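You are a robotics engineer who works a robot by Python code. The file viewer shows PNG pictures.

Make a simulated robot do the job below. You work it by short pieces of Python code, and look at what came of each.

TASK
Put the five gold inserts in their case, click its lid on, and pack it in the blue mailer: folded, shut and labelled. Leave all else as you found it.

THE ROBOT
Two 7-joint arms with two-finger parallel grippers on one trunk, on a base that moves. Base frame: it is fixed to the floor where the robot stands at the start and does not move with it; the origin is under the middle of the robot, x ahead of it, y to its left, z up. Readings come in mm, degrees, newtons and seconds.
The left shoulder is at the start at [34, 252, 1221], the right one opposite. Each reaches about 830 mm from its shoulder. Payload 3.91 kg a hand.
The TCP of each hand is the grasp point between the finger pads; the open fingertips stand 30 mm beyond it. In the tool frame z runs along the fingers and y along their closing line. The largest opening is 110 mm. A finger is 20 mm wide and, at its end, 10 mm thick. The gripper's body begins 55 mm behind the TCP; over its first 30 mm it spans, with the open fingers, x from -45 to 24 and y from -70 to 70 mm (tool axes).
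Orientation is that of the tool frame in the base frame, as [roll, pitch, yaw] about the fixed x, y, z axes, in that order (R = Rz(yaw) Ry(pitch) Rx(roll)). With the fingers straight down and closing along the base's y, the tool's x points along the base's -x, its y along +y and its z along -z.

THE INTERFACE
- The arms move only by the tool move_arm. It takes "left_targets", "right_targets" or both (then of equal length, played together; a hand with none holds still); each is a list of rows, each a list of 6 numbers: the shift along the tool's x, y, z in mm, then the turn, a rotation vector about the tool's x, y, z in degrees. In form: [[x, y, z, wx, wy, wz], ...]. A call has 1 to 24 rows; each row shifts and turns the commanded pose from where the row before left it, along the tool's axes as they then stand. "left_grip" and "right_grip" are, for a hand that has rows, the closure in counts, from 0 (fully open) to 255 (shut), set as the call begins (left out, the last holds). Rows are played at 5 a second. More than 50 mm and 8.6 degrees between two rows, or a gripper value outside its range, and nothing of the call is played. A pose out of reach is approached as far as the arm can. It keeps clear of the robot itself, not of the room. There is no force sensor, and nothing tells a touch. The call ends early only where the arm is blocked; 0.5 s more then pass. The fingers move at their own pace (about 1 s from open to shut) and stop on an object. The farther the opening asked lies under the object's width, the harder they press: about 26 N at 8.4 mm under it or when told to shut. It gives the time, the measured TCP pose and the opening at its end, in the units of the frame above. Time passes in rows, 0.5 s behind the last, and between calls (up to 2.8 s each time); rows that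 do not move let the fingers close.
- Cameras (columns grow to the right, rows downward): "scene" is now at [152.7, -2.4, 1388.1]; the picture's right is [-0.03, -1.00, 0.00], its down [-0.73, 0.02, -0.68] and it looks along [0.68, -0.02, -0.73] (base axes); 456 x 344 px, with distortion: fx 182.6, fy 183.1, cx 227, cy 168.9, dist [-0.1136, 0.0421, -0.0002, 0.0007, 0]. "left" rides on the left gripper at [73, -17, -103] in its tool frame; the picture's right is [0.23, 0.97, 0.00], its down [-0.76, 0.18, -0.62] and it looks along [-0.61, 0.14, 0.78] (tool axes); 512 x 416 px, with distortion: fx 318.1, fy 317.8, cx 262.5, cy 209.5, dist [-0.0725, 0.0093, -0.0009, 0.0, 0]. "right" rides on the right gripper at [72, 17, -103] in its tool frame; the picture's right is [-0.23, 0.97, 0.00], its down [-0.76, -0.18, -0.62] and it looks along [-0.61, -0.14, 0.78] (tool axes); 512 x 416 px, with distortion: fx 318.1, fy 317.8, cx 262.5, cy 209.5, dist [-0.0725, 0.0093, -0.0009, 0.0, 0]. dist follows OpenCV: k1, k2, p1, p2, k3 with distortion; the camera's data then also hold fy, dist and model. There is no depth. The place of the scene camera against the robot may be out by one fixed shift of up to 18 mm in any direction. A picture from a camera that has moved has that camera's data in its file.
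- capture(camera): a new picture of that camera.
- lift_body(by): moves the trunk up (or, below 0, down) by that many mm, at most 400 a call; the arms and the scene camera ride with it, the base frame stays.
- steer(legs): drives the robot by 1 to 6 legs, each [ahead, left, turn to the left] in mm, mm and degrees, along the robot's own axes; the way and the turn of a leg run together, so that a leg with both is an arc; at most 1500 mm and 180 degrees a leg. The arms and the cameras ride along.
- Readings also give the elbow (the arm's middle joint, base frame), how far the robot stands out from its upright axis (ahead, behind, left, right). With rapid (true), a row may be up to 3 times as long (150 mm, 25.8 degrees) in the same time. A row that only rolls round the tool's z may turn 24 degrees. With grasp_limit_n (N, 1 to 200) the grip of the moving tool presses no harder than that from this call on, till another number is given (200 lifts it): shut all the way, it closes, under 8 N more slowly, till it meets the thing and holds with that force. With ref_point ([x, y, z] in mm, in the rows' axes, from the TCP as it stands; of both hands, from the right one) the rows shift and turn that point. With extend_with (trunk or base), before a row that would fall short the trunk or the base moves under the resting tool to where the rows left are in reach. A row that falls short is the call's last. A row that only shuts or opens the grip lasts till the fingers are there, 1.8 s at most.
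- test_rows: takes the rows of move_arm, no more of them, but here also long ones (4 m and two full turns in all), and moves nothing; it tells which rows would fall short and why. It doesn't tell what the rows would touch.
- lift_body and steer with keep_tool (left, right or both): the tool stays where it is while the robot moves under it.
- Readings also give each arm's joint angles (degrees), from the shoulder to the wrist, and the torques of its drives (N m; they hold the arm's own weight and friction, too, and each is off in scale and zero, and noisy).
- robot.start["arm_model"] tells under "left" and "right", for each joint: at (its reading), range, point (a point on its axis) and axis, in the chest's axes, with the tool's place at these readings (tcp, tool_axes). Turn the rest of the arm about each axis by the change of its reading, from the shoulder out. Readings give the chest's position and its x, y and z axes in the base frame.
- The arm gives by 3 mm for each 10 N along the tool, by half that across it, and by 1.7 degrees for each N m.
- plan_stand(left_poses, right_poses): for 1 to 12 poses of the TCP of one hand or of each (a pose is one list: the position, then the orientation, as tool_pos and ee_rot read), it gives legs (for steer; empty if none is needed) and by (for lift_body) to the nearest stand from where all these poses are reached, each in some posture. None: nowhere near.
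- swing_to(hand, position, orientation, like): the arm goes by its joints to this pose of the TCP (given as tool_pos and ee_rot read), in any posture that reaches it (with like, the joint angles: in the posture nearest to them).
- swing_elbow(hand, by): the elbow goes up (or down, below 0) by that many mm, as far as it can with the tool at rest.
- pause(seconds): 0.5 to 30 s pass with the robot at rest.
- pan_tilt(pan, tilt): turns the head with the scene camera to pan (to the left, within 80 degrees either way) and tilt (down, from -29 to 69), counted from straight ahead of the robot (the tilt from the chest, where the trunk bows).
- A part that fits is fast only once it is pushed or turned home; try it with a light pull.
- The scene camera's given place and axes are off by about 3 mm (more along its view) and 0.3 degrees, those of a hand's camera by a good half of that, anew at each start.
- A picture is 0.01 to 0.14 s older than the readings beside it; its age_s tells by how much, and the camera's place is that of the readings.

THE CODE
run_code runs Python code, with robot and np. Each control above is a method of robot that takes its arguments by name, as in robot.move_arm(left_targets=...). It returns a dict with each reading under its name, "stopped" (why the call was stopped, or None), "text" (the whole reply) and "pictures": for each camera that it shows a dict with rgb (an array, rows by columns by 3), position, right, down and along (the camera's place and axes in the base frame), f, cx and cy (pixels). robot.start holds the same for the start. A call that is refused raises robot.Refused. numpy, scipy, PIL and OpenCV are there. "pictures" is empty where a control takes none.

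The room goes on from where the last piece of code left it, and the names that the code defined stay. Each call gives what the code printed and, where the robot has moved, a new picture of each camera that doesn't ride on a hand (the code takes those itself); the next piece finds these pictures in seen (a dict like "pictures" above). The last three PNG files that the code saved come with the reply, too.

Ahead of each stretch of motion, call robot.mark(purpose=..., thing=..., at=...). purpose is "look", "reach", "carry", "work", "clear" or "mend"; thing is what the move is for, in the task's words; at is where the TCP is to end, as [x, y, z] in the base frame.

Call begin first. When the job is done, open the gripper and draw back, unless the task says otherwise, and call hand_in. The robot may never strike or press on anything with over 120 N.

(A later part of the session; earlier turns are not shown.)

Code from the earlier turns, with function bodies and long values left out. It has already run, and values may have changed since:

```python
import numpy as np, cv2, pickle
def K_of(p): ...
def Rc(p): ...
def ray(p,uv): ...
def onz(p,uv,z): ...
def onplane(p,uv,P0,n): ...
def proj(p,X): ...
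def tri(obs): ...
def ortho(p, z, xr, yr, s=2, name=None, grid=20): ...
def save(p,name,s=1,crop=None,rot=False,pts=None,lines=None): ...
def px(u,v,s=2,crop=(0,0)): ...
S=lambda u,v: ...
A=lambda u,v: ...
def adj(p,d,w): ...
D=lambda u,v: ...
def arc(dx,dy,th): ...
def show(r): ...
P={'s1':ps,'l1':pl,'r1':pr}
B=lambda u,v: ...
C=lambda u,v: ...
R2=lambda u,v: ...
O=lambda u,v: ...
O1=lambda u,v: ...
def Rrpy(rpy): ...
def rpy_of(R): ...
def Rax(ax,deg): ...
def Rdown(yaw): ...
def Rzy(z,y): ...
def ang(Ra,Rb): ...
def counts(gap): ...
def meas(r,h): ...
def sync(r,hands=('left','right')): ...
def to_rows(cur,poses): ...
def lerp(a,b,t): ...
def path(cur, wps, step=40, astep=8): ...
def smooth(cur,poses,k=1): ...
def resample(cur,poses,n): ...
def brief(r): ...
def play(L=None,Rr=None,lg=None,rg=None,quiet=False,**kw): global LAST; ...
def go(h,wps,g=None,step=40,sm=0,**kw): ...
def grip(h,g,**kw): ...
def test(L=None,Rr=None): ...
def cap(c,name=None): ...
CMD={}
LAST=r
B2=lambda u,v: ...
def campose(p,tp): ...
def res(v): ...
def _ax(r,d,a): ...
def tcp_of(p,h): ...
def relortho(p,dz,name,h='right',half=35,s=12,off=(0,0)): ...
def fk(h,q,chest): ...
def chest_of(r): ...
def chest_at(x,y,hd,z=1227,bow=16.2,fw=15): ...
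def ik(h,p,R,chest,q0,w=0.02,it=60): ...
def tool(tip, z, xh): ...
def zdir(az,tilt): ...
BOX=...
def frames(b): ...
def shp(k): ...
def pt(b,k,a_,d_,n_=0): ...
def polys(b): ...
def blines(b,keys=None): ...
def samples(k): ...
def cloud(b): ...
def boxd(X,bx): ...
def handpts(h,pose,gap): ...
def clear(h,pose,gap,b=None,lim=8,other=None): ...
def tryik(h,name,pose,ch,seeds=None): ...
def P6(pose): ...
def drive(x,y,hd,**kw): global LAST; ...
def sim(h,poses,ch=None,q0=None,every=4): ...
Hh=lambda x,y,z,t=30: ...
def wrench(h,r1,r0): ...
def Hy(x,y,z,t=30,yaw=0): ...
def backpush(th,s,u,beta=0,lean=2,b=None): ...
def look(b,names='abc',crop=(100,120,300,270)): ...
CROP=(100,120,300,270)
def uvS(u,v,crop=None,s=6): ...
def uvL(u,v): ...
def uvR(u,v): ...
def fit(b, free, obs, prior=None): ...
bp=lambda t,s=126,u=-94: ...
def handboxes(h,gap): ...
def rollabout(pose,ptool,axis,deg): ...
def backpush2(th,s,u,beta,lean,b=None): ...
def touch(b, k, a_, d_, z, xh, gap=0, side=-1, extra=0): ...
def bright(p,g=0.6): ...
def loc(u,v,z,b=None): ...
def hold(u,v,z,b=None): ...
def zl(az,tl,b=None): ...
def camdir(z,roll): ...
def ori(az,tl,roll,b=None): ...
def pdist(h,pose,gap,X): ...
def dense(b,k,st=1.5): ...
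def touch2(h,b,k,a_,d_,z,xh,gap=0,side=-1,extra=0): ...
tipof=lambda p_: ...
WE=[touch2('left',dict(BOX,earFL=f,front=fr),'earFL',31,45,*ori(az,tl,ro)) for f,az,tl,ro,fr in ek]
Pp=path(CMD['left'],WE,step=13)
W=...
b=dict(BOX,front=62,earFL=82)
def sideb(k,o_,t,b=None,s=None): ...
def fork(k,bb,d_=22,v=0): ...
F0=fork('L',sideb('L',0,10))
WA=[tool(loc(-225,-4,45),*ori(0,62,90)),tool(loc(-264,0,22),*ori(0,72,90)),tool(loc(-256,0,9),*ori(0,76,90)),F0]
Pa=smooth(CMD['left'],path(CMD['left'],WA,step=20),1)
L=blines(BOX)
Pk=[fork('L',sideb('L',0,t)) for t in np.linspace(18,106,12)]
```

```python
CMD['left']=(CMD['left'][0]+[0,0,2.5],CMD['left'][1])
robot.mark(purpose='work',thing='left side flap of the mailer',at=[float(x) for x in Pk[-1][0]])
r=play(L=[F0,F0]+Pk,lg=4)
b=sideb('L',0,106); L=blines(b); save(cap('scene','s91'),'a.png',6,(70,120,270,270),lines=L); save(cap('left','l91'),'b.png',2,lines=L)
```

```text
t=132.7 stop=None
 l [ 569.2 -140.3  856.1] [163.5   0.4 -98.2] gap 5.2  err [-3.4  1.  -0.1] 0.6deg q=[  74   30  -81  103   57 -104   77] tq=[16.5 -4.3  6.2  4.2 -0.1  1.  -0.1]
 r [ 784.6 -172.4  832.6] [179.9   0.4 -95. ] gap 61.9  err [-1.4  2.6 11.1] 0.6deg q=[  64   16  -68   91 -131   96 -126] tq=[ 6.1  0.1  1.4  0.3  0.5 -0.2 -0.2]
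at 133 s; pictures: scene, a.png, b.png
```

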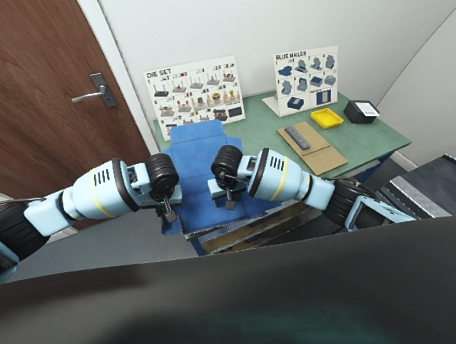

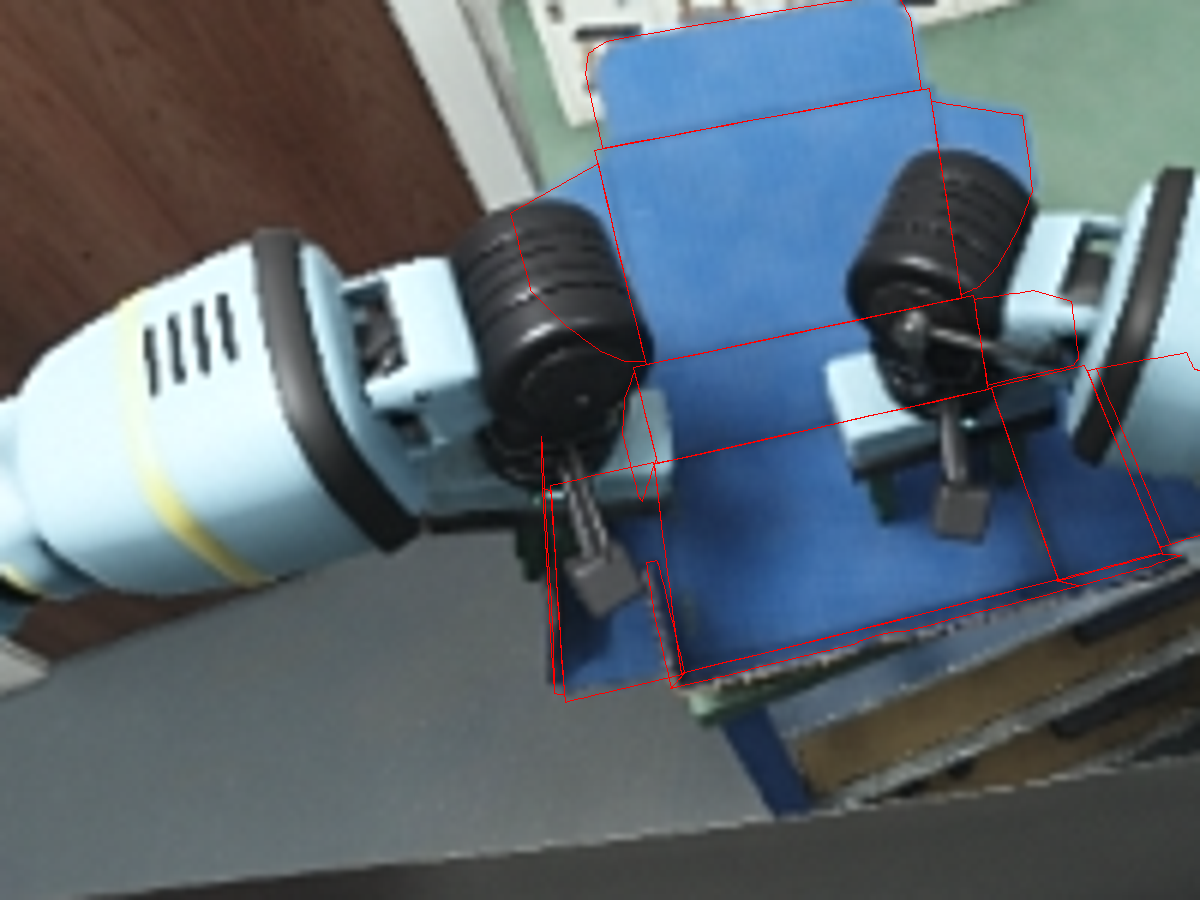

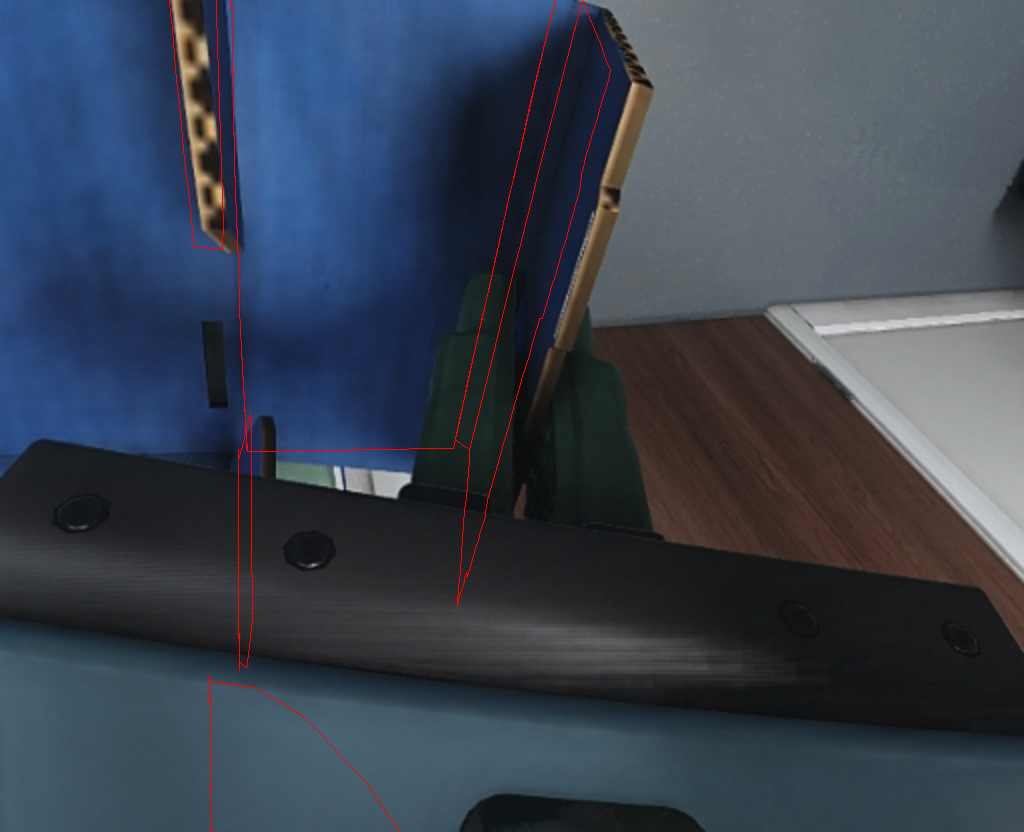

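```python
def two(k,Au,Az,t,g,v=0,b=None):
    # outer fingertip (pad corner) at (Au,Az) in the box's cross-section, hand leaning outward by t, opening g
    s=-1 if k=='L' else 1; o,U,V,N=frames(b or BOX)['base']; t_=np.radians(t)
    f=-s*U*np.sin(t_)-N*np.cos(t_); c=-s*U*np.cos(t_)+N*np.sin(t_)
    return tool(o+s*U*abs(Au)+N*Az+V*v+c*g/2,f,-V)
def onwall(k,th,r_,t,g,tau=50,h='left',extra=0,v=0,b=None):
    a=np.radians(th); bb=sideb(k,th,tau,b)
    p_=two(k,107.5+r_*np.cos(a)+1.3*np.sin(a),r_*np.sin(a)-1.3*np.cos(a),t,g,v,b); m=-frames(bb)['o'+k][3]
    X=np.vstack([dense(bb,'o'+k),cloud(bb)['o'+k],dense(bb,'s'+k)])
    for i in range(80):
        if pdist(h,p_,g,X)>0.6: break
        p_=(p_[0]+m*.7,p_[1])
    return (p_[0]+m*extra,p_[1])
G=106
Wr=[onwall('L',th,r_,t,G,extra=ex) for th,r_,t,ex in[(0,47,62,7),(20,46,62,0),(40,45,66,0),(60,42,70,0),(75,36,73,0),(84,30,75,0)]]
Hm=meas(LAST,'right')
for th,p_ in zip((0,20,40,60,75,84),Wr): print(th,tipof(p_),clear('left',p_,G,sideb('L',th,50),12,other=('right',Hm,62)))
WA=[two('L',214,34,5,G),two('L',212,8,32,G),two('L',190,-20,55,G),Wr[0]]
Pa=smooth(CMD['left'],path(CMD['left'],WA,step=18),1)
for p_ in Pa: print(tipof(p_),clear('left',p_,G,sideb('L',3,52),8,other=('right',Hm,62)))
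Pr=path(Wr[0],Wr[1:],step=12); sim('left',Pa+Pr); test(L=resample(CMD['left'],Pa+Pr,24))
```

```text
0 [ 603.2 -145.8  830.4] ['oL:fing+ 8', 'sL:fing+ 7', 'iL:motor -3']
20 [ 605.8 -146.2  860.3] ['oL:fing+ 1', 'sL:fing+ 1', 'iL:fing+ 3']
40 [ 611.5 -147.   877.3] ['oL:tip+ 1', 'sL:fing+ 6', 'iL:fing+ 11']
60 [ 621.2 -148.4  886.5] ['oL:tip+ 2']
75 [ 630.  -149.7  886.1] ['earFL:tip+ 12', 'oL:tip+ 2']
84 [ 634.3 -150.3  881.9] ['earFL:tip+ 8', 'oL:tip+ 1']
[ 566.9 -140.5  831. ] ['earFL:tip- 5', 'iL:fing+ 4']
[ 569.4 -140.9  835.1] ['earFL:tip- 5', 'iL:fing+ 4']
[ 571.  -141.1  838.1] ['earFL:tip- 8', 'iL:fing+ 5']
[ 570.7 -141.   838.4] []
[ 569.4 -140.8  837.6] []
[ 567.9 -140.6  837.1] []
[ 567.4 -140.6  835.8] []
[ 569.  -140.8  832.5] []
[ 571.5 -141.2  828.3] []
[ 576.8 -141.9  826.1] []
[ 588.5 -143.6  827.4] []
[ 603.2 -145.8  830.4] ['iL:motor -3']
   0 [ 75  34 -82 106  61 -97  77] el [ 297 -196 1074] 
   4 [ 70  50 -76 112  71 -68  66] el [ 211 -232 1086] 
   8 [ 54  57 -66 105  99 -43  30] el [ 167 -284 1066] 
   12 [ 42  51 -53 100 113 -44  13] el [ 182 -309 1022] 
   16 [ 38  50 -44 103 112 -47  16] el [ 183 -319 1013] 
   19 [ 31  42 -35  99 115 -51   9] el [ 211 -340  974] 
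every row is in reach
at 133 s; pictures: scene
```

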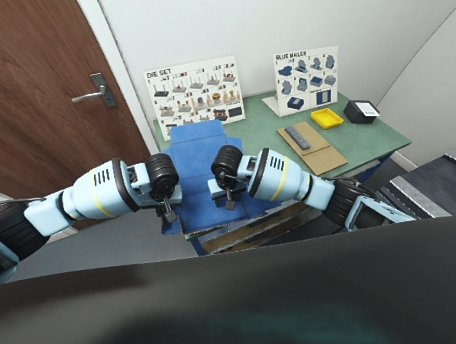

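```python
ks=[(0,57,64,6),(20,52,64,0),(40,47,67,0),(60,42,70,0),(75,36,73,0),(84,30,75,0)]
Wr=[onwall('L',th,r_,t,G,extra=ex,v=3) for th,r_,t,ex in ks]
for k_,p_ in zip(ks,Wr): print(k_[0],tipof(p_),clear('left',p_,G,sideb('L',k_[0],50),10,other=('right',Hm,62)))
Pa1=smooth(CMD['left'],path(CMD['left'],[two('L',207,26,12,56,3),two('L',203,6,40,56,3)],step=16),1)
Pa2=smooth(Pa1[-1],path(Pa1[-1],[two('L',194,-12,56,G,3),Wr[0]],step=12),1)
for p_ in Pa1: print(tipof(p_),clear('left',p_,56,sideb('L',3,60),8))
for p_ in Pa2: print(tipof(p_),clear('left',p_,G,sideb('L',3,52),8))
robot.mark(purpose='reach',thing='left outer wall of the mailer',at=[float(x) for x in Wr[0][0]])
r=play(L=Pa1,lg=56,quiet=True); r=play(L=Pa2,lg=G)
CROP=(70,120,270,270)
b=sideb('L',3,50); L=blines(b); save(cap('scene','s93'),'a.png',6,CROP,lines=L); save(cap('left','l93'),'b.png',2,lines=L)
```

```text
0 [ 592.1 -141.1  838.5] ['oL:tip+ 6', 'sL:tip+ 6', 'iL:tip+ 6']
20 [ 599.5 -142.2  864.5] ['oL:tip+ 1', 'sL:tip+ 1', 'iL:fing+ 3']
40 [ 609.6 -143.7  879. ] ['oL:tip+ 2', 'sL:tip+ 6']
60 [ 621.6 -145.4  886.5] ['oL:tip+ 2']
75 [ 630.4 -146.7  886.1] ['oL:tip+ 2']
84 [ 634.8 -147.4  881.9] ['oL:tip+ 1']
[ 561.8 -139.   828. ] ['iL:fing+ -6']
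[ 559.3 -137.9  829.2] ['iL:fing+ -3']
[ 556.8 -136.7  830.8] ['iL:fing+ 4']
[ 554.8 -135.9  831.6] []
[ 554.  -135.6  830.3] []
[ 553.6 -135.5  828.1] []
[ 553.1 -135.4  826.4] []
[ 552.3 -135.3  825. ] []
[ 561.  -136.6  828.8] []
[ 570.2 -137.9  832.5] []
[ 580.8 -139.5  835.7] []
[ 592.1 -141.1  838.5] []
t=135.9 stop=None
 l [ 564.5 -137.4  850.6] [-116.3    0.2  -98.5] gap 106.0  err [-1.  -0.2 -1.1] 0.4deg q=[ 40  52 -51  97 118 -45   7] tq=[11.8  5.6  6.   4.5  0.5  0.3 -0.1]
 r [ 784.6 -172.4  832.6] [179.9   0.4 -94.9] gap 61.9  err [-1.4  2.6 11.1] 0.6deg q=[  64   16  -68   91 -131   96 -126] tq=[ 6.7  0.9  1.4  0.6  0.4 -0.1 -0.2]
at 136 s; pictures: scene, a.png, b.png
```

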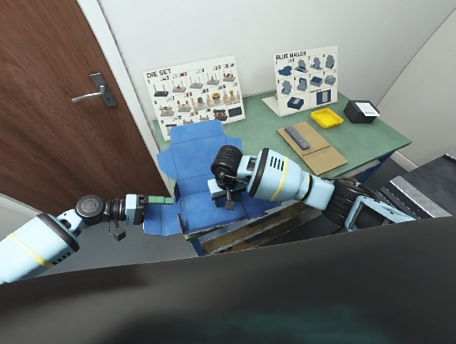

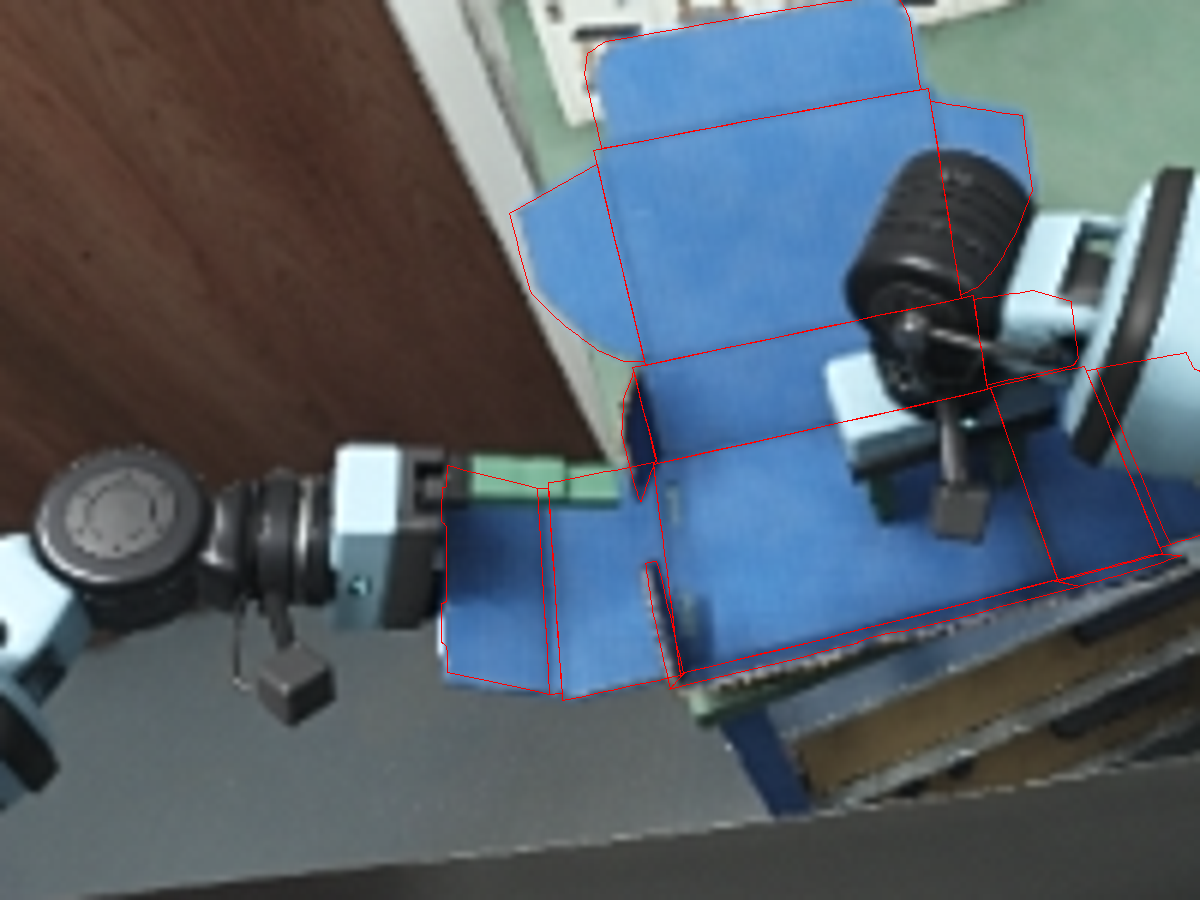

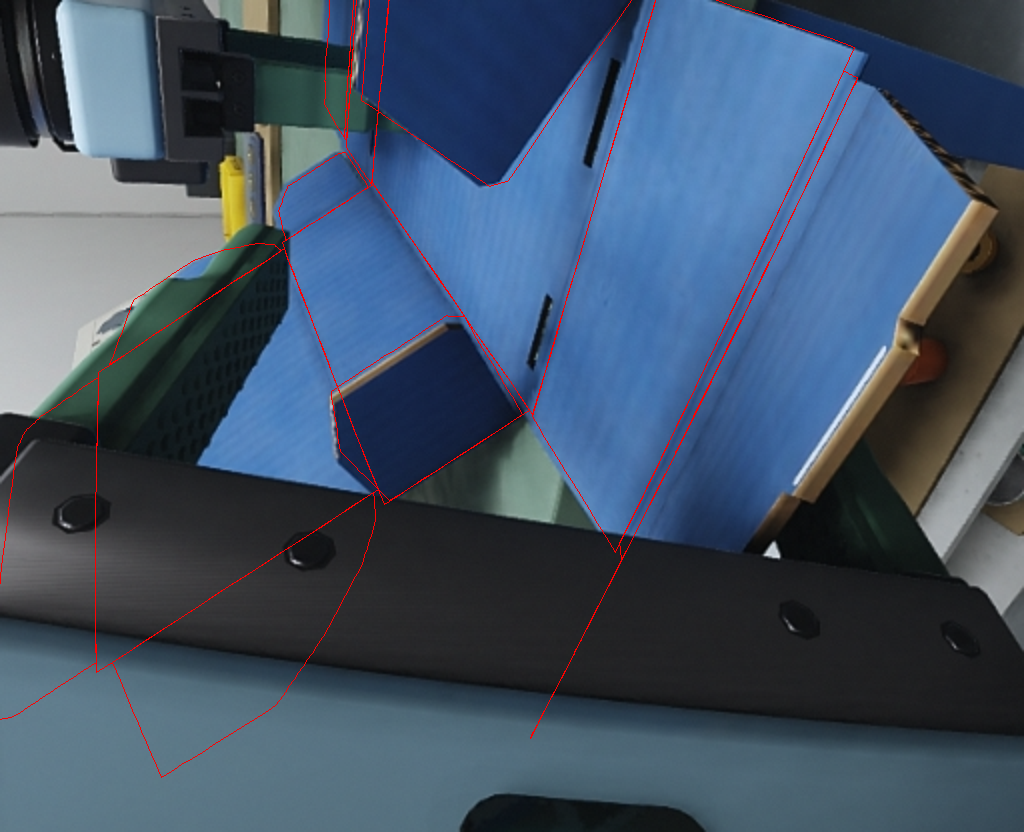

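```python
Pr=path(Wr[0],Wr[1:],step=12)
robot.mark(purpose='work',thing='left outer wall of the mailer',at=[float(x) for x in Wr[-1][0]])
r=play(L=Pr)
b=sideb('L',83,45); L=blines(b); save(cap('scene','s95'),'a.png',6,CROP,lines=L); save(cap('left','l95'),'b.png',2,lines=L)
```

```text
t=138.2 stop=None
 l [ 603.4 -140.9  889.7] [-105.3   -0.1  -98.4] gap 105.9  err [-2.7  2.3  0. ] 0.3deg q=[ 38  47 -46  98 124 -46   4] tq=[10.4  2.   4.8  4.6  0.7  0.  -0.1]
 r [ 784.6 -172.4  832.6] [179.9   0.4 -94.9] gap 61.9  err [-1.4  2.6 11.1] 0.6deg q=[  64   16  -68   91 -131   96 -126] tq=[ 6.3  0.2  1.3  0.4  0.5 -0.1 -0.2]
at 138 s; pictures: scene, a.png, b.png
```

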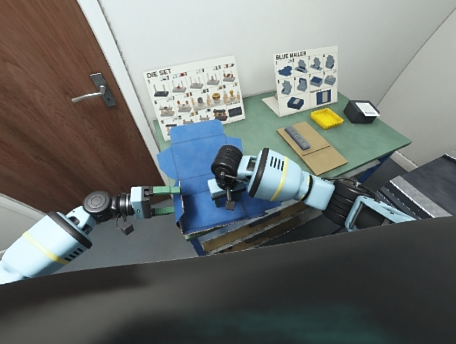

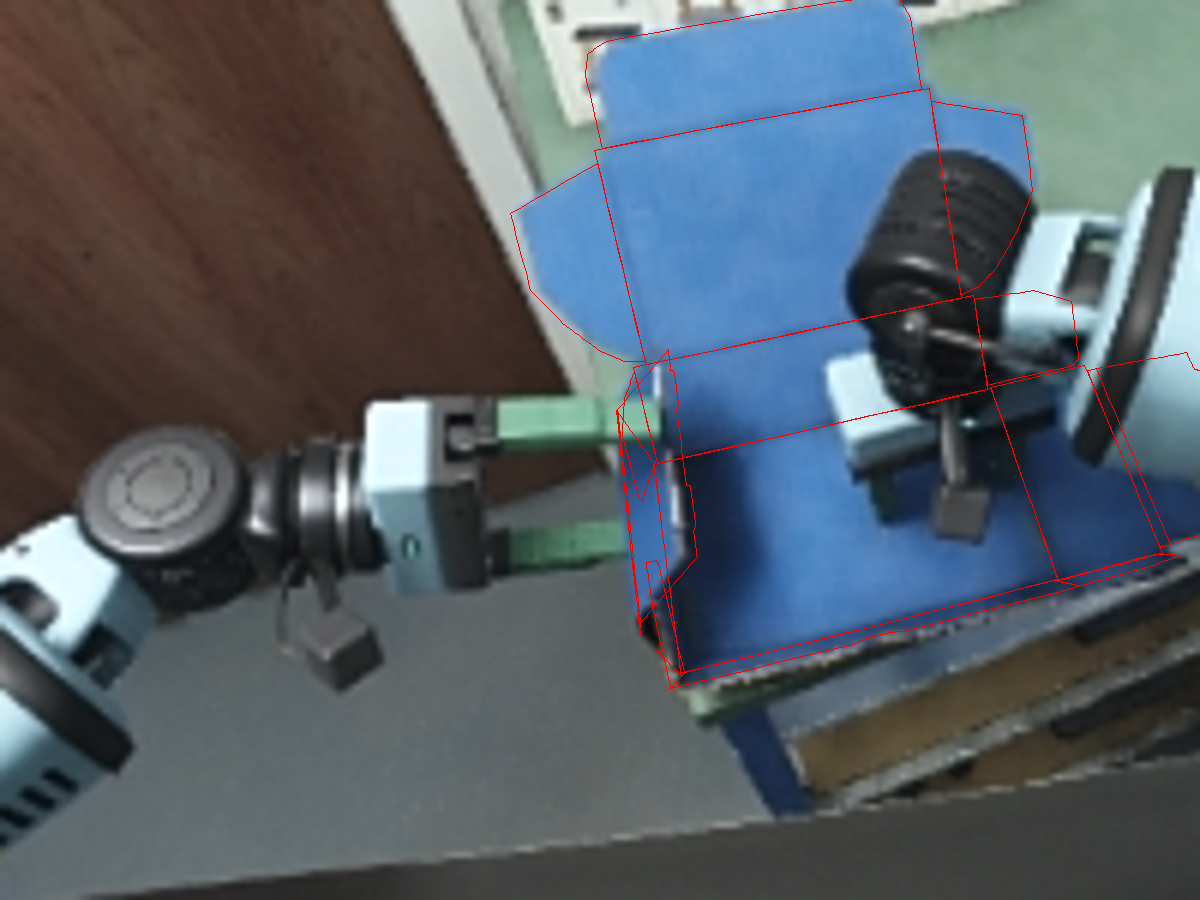

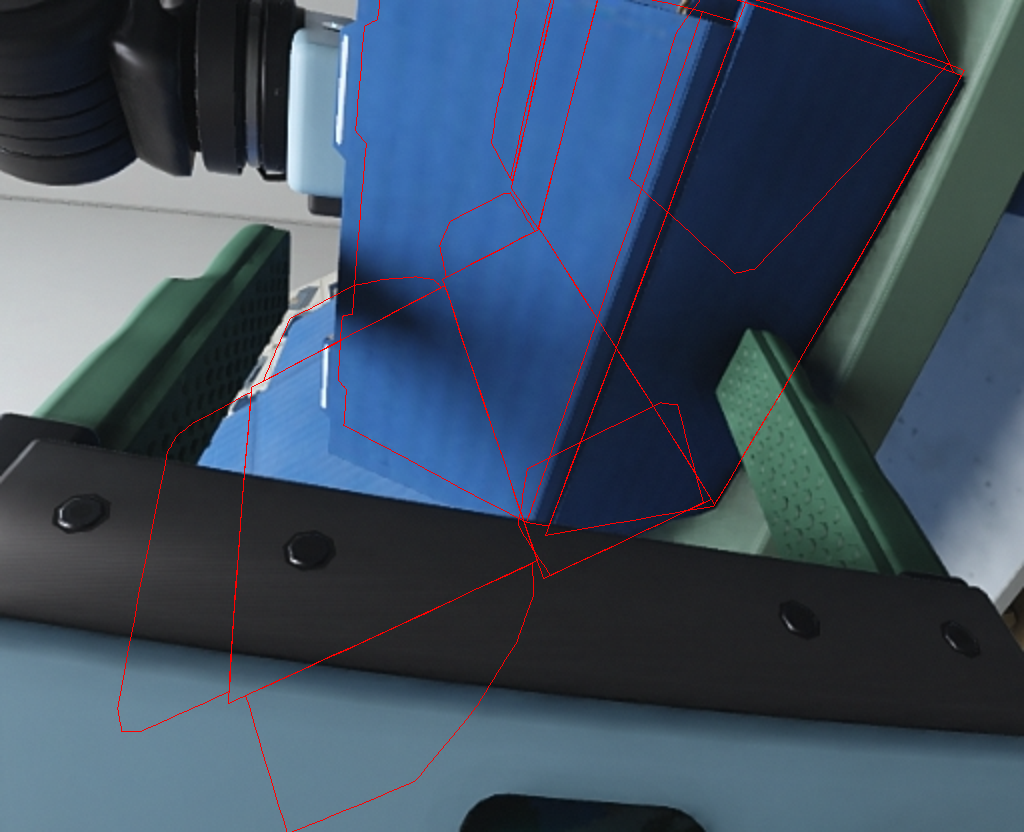

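```python
g2=54
W4=[two('L',107,46,72,g2,3),two('L',107,45,58,g2,3),two('L',107,44,44,g2,3),two('L',107.5,43,32,g2,3)]
Hc=CMD['right']; ub=frames(BOX)['base'][2]
yr=-1 if Hc[1][0,1]<0 else 1
Ht=rollabout((Hc[0]+[0,0,3],Hc[1]),[0,yr*38,30],ub,15); print(Ht[1][:,2],Ht[0]-Hc[0])
for p_ in W4+[two('L',108,30,18,g2,3),two('L',108,20,5,8,3)]: print(clear('left',p_,g2,None,8,other=('right',(Ht[0]+[0,0,8],Ht[1]),62)),clear('left',p_,g2,None,8,other=('right',meas(LAST,'right'),62)))
Lp=[lerp(CMD['left'],W4[0],.6),W4[0],W4[0]]+path(W4[0],W4[1:],step=8,astep=5)
robot.mark(purpose='work',thing='left inner wall of the mailer',at=[float(x) for x in W4[-1][0]])
r=play(L=Lp,lg=g2)
b=sideb('L',90,80); L=blines(b); save(cap('scene','s97'),'a.png',6,CROP,lines=L); save(cap('left','l97'),'b.png',2,lines=L); save(P['l97'],'c.png',2)
```

```text
[-0.3  0.  -1. ] [ 9.  -1.3 11.8]
[] []
[] []
[] []
[] ['OTHER:tip- 36']
[] ['OTHER:body 21']
[] ['OTHER:body 20']
t=141.1 stop=None
 l [ 631.8 -147.8  877.8] [-148.5   -0.1  -98.3] gap 66.6  err [-0.7 -0.8 -5.9] 0.5deg q=[ 66  44 -72 109  73 -60  64] tq=[18.8 -1.4  9.9  6.4  0.9  1.5 -0.1]
 r [ 787.5 -173.3  834.8] [179.1   0.3 -94.7] gap 60.8  err [ 1.5  1.7 13.3] 1.0deg q=[  64   17  -68   91 -130   95 -127] tq=[ 5.5 -3.   0.5  0.3  0.4 -0.9 -0. ]
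at 141 s; pictures: scene, a.png, b.png, c.png
```

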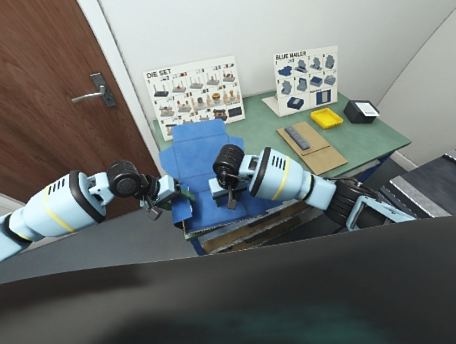

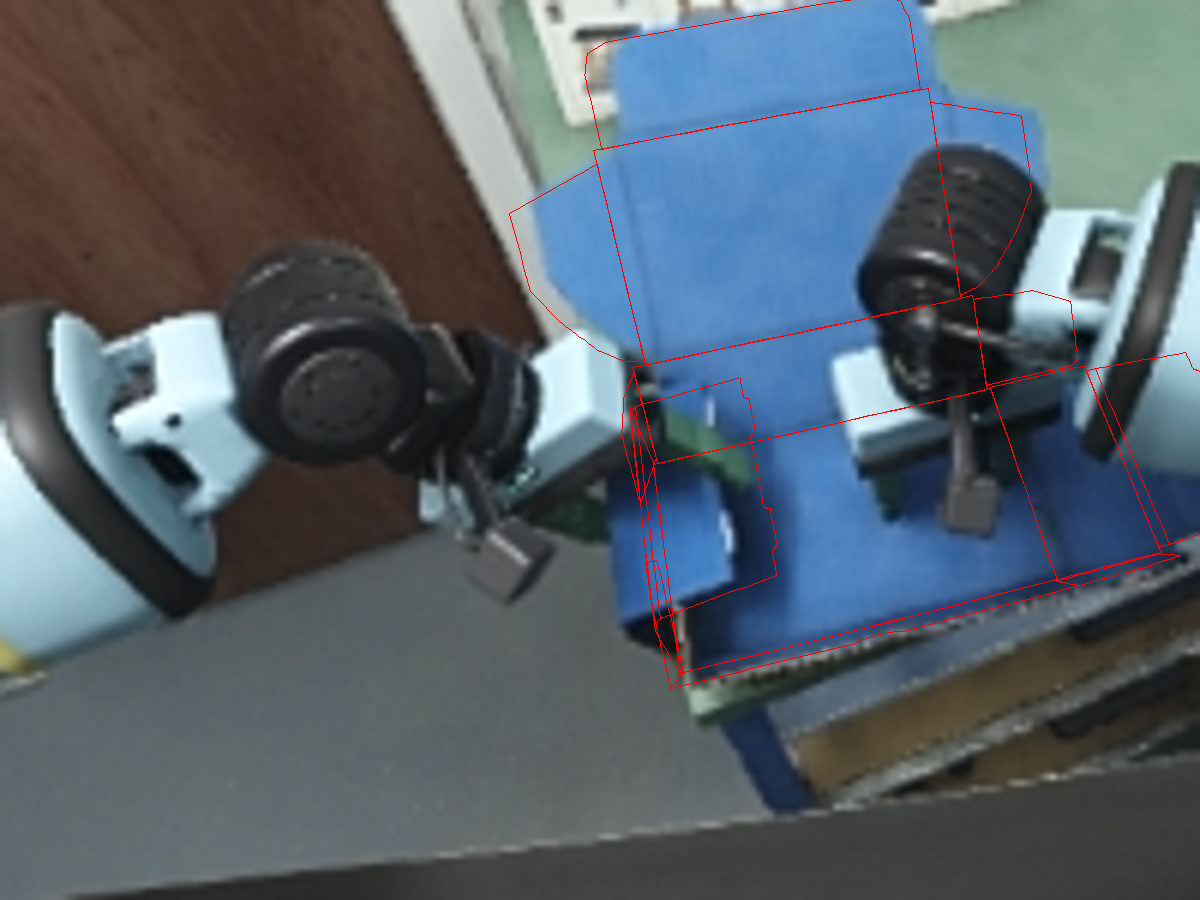

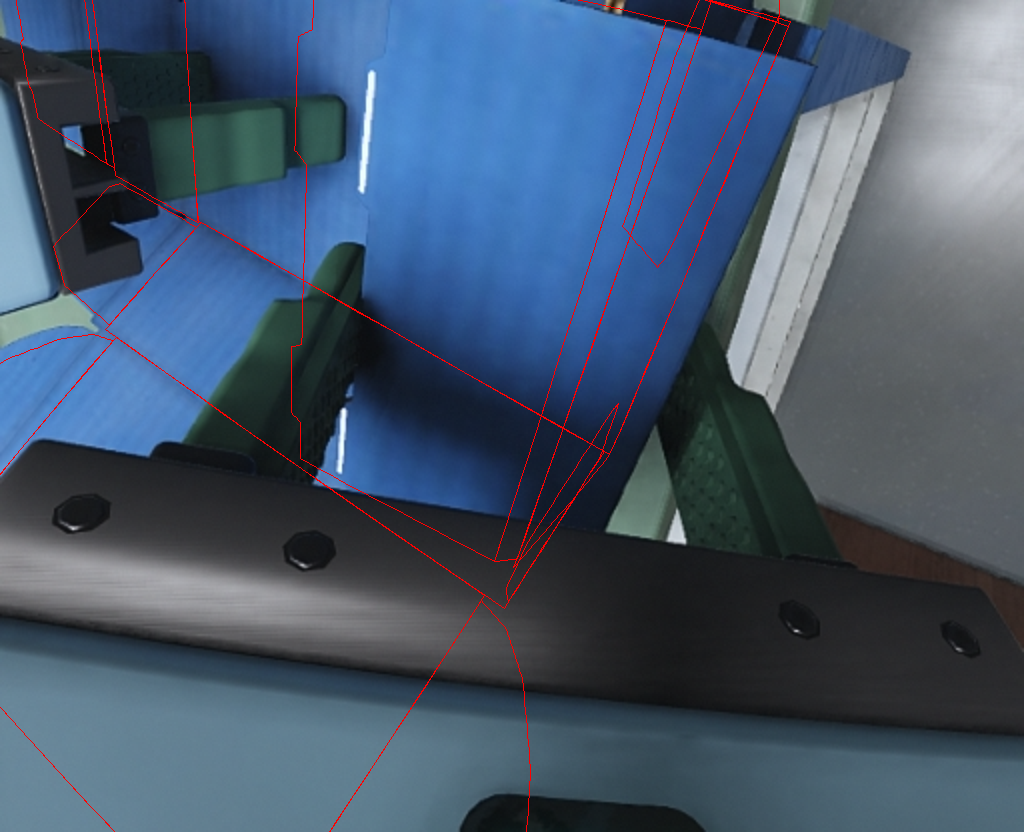

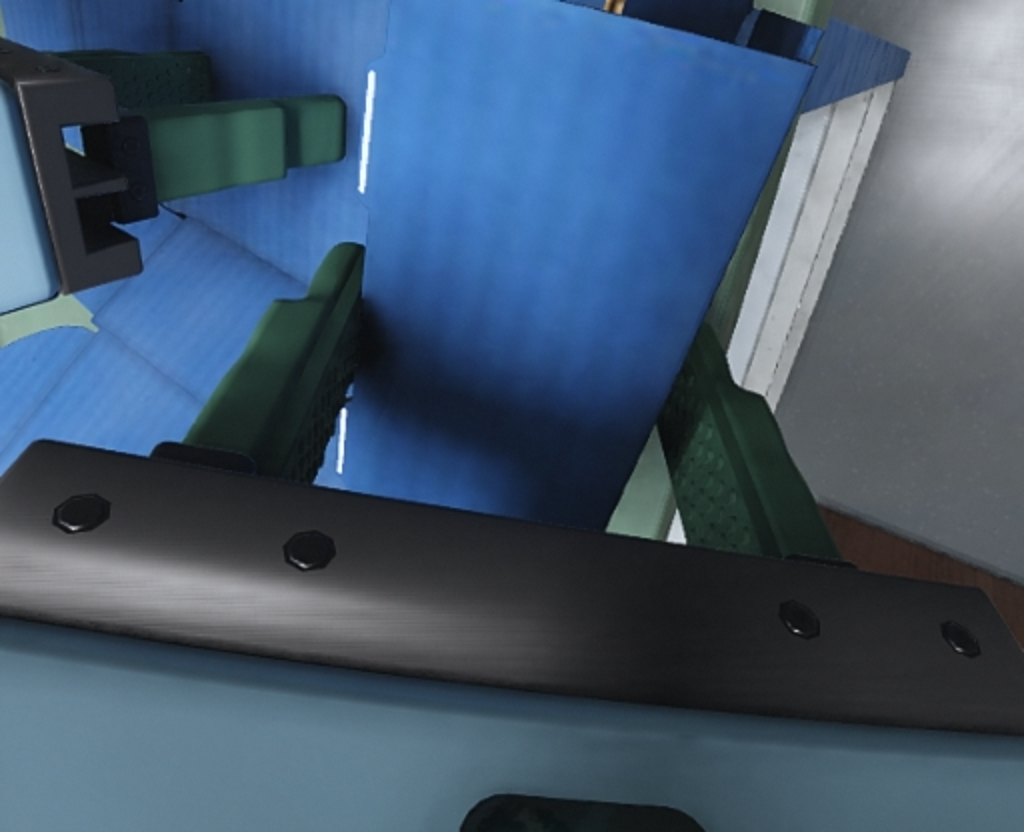

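```python
b=fit(dict(sideb('L',72,78),ry=3,z=6),['x','y','yaw','z','ry','oL','sL','iL'],[
('l97','iL',-64,0,uvL(813,66)),('l97','iL',-45,64.5,uvL(369,68)),('l97','iL',-24,64.5,uvL(358,193)),('l97','iL',24,64.5,uvL(342,410)),('l97','iL',45,64.5,uvL(337,473)),('l97','oL',-68,63.5,uvL(823,31)),('l97','base',107.5,67,uvL(186,218)),
('s97','iL',-60.5,61.5,uvS(731,577)),('s97','iL',-64,0,uvS(619,624)),('s97','base',-107.5,-67,uvS(680,668)),('s97','base',107.5,-67,uvS(1062,580)),('s97','base',107.5,67,uvS(992,388))],prior={'z':10,'ry':5,'sL':20,'iL':20})
t=tcp_of(P['l97'],'left'); print(t[0]); 
for d_ in(0,61.5): print(t[1].T@(pt(b,'iL',3,d_)-t[0]), Rax([0,0,1],-BOX['yaw'])@(pt(b,'iL',3,d_)-loc(0,0,0)))
save(P['s97'],'a.png',6,CROP,lines=blines(b))
```

```text
{'x': '732.3±1.9', 'y': '-165.4±1.3', 'yaw': '-8.6±0.2', 'z': '3.3±2.0', 'ry': '-0.4±1.0', 'oL': '74.4±2.5', 'sL': '6.9±5.3', 'iL': '82.9±5.2'} res [0.7 1.  0.9 3.3 1.9 0.4 0.7 0.9 0.9 0.7 1.3 1.4]
[ 631.5 -146.4  877.3]
[ 0.4 23.4 -6.8] [-125.1    3.    69.9]
[  0.8 -35.9   9.3] [-66.    2.7  87.1]
at 141 s; pictures: a.png
```

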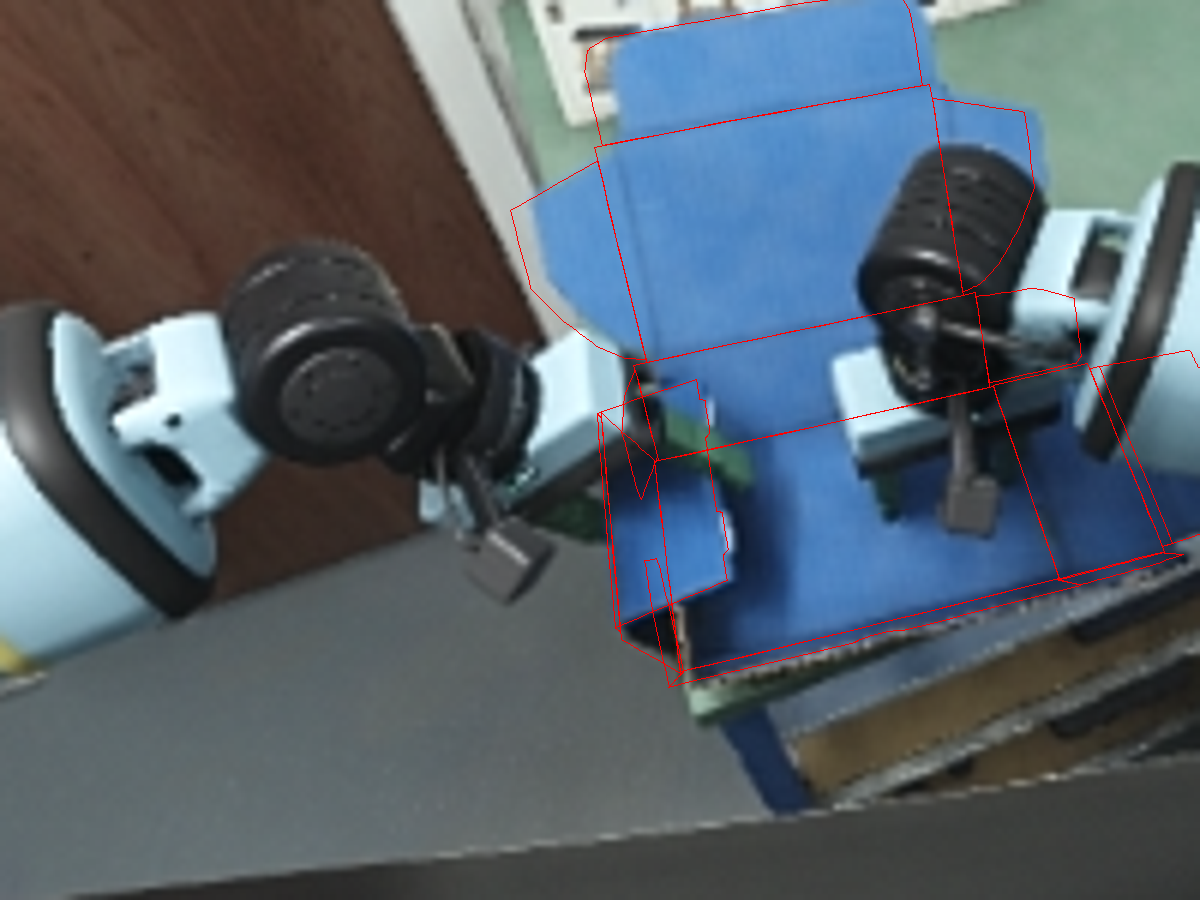

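```python
robot.mark(purpose='mend',thing='left inner wall of the mailer',at=[float(x) for x in two('L',109,25,84,G,3)[0]])
c0=(CMD['left'][0]+[0,0,-10],CMD['left'][1])
r=play(L=[c0],quiet=True)
Wm=[two('L',122,26,42,G,3),two('L',112,30,58,G,3),two('L',109,28,72,G,3),two('L',108.5,25,84,G,3)]
Lp=smooth(CMD['left'],path(CMD['left'],Wm,step=10,astep=7),1)
for p_ in Lp: print(tipof(p_),clear('left',p_,G,None,8,other=('right',meas(LAST,'right'),62)))
r=play(L=Lp,lg=G)
b=sideb('L',88,48); L=blines(b); save(cap('scene','s99'),'a.png',6,CROP,lines=L); save(cap('left','l99'),'b.png',2,lines=L)
```

```text
[ 649.3 -149.5  855.3] ['OTHER:tip- 17']
[ 649.9 -149.6  861.7] ['OTHER:tip- 20']
[ 650.  -149.6  866.8] ['OTHER:tip- 24']
[ 649.5 -149.5  871.3] ['OTHER:tip- 28']
[ 648.1 -149.3  875.1] ['OTHER:tip- 35']
[ 644.8 -148.8  877.6] []
[ 640.3 -148.2  878.8] []
[ 635.3 -147.4  879. ] []
[ 630.1 -146.7  878.7] []
t=143.7 stop=None
 l [ 598.  -142.7  880.4] [-96.2  -0.1 -97.9] gap 105.8  err [-2.5 -0.3 -1.4] 0.5deg q=[ 33  43 -41  92 134 -51  -9] tq=[11.4  2.7  5.5  6.   1.  -0.2 -0.1]
 r [ 787.1 -173.1  832.6] [-179.8    0.5  -94.7] gap 61.1  err [ 1.1  1.9 11.1] 0.6deg q=[  64   16  -68   91 -131   96 -126] tq=[ 6.2 -1.6  1.1  0.9  0.8 -0.5  0. ]
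at 144 s; pictures: scene, a.png, b.png
```

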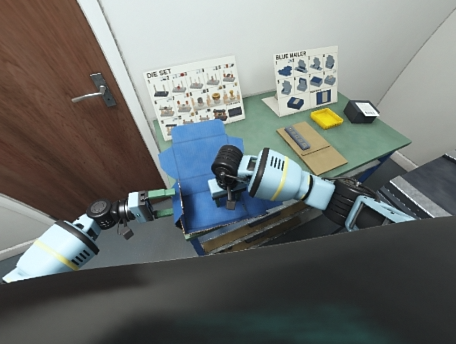

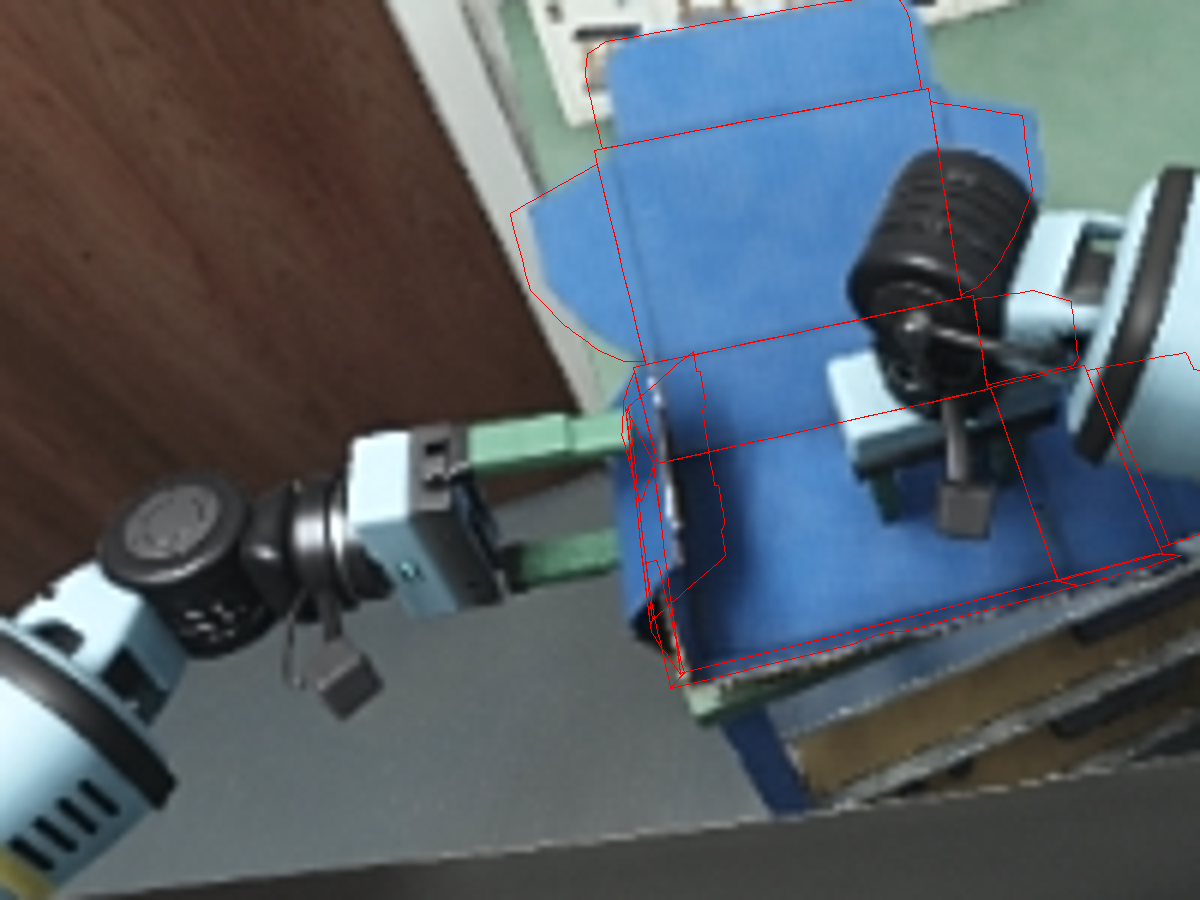

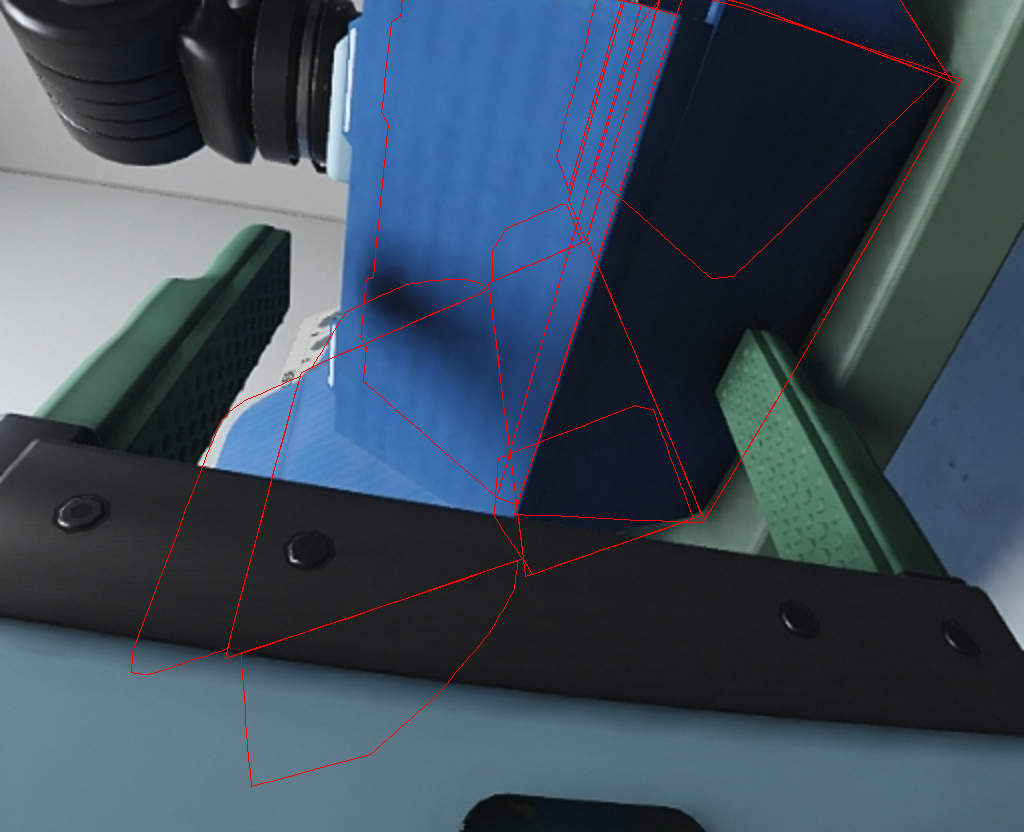

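```python
import inspect
s=cap('scene','s100'); l=cap('left','l100'); r=cap('right','r100')
save(s,'a.png',6,CROP); save(l,'b.png',2); save(r,'c.png',2)
print(LAST['text'][:1500] if 'text' in LAST else LAST)
```

```text
time_s: 143.7
left_tool_pos: [598.0, -142.7, 880.4]
left_ee_rot: [-96.2, -0.1, -97.9]
left_finger_gap: 105.8
left_joint angles: [33.0, 42.7, -41.4, 91.8, 134.4, -51.2, -9.0]
left_joint torques: [11.42, 2.66, 5.49, 6.0, 1.04, -0.25, -0.13]
left_elbow: [213.2, -334.8, 981.5]
right_tool_pos: [787.1, -173.1, 832.6]
right_ee_rot: [-179.8, 0.5, -94.7]
right_finger_gap: 61.1
right_joint angles: [64.1, 16.2, -68.4, 90.6, -130.7, 95.9, -126.4]
right_joint torques: [6.25, -1.58, 1.11, 0.87, 0.79, -0.52, 0.02]
right_elbow: [1002.4, -391.3, 1008.8]
left joints allow a turn about the tool's z of: [170.0, -200.0]
trunk travel left (down, up): [-475.0, 39.0]
robot x, y, heading: [624.5, -582.6, 75.0]
stands out: [487.0, 280.0, 544.0, 390.0]
chest position: [625.2, -567.9, 1225.9]
chest axes: [[0.2529, 0.9265, -0.2785], [-0.9647, 0.2633, 0.0], [0.0733, 0.2687, 0.9604]]
head pan, tilt: [-8.0, 51.9]
at 144 s; pictures: a.png, b.png, c.png
```

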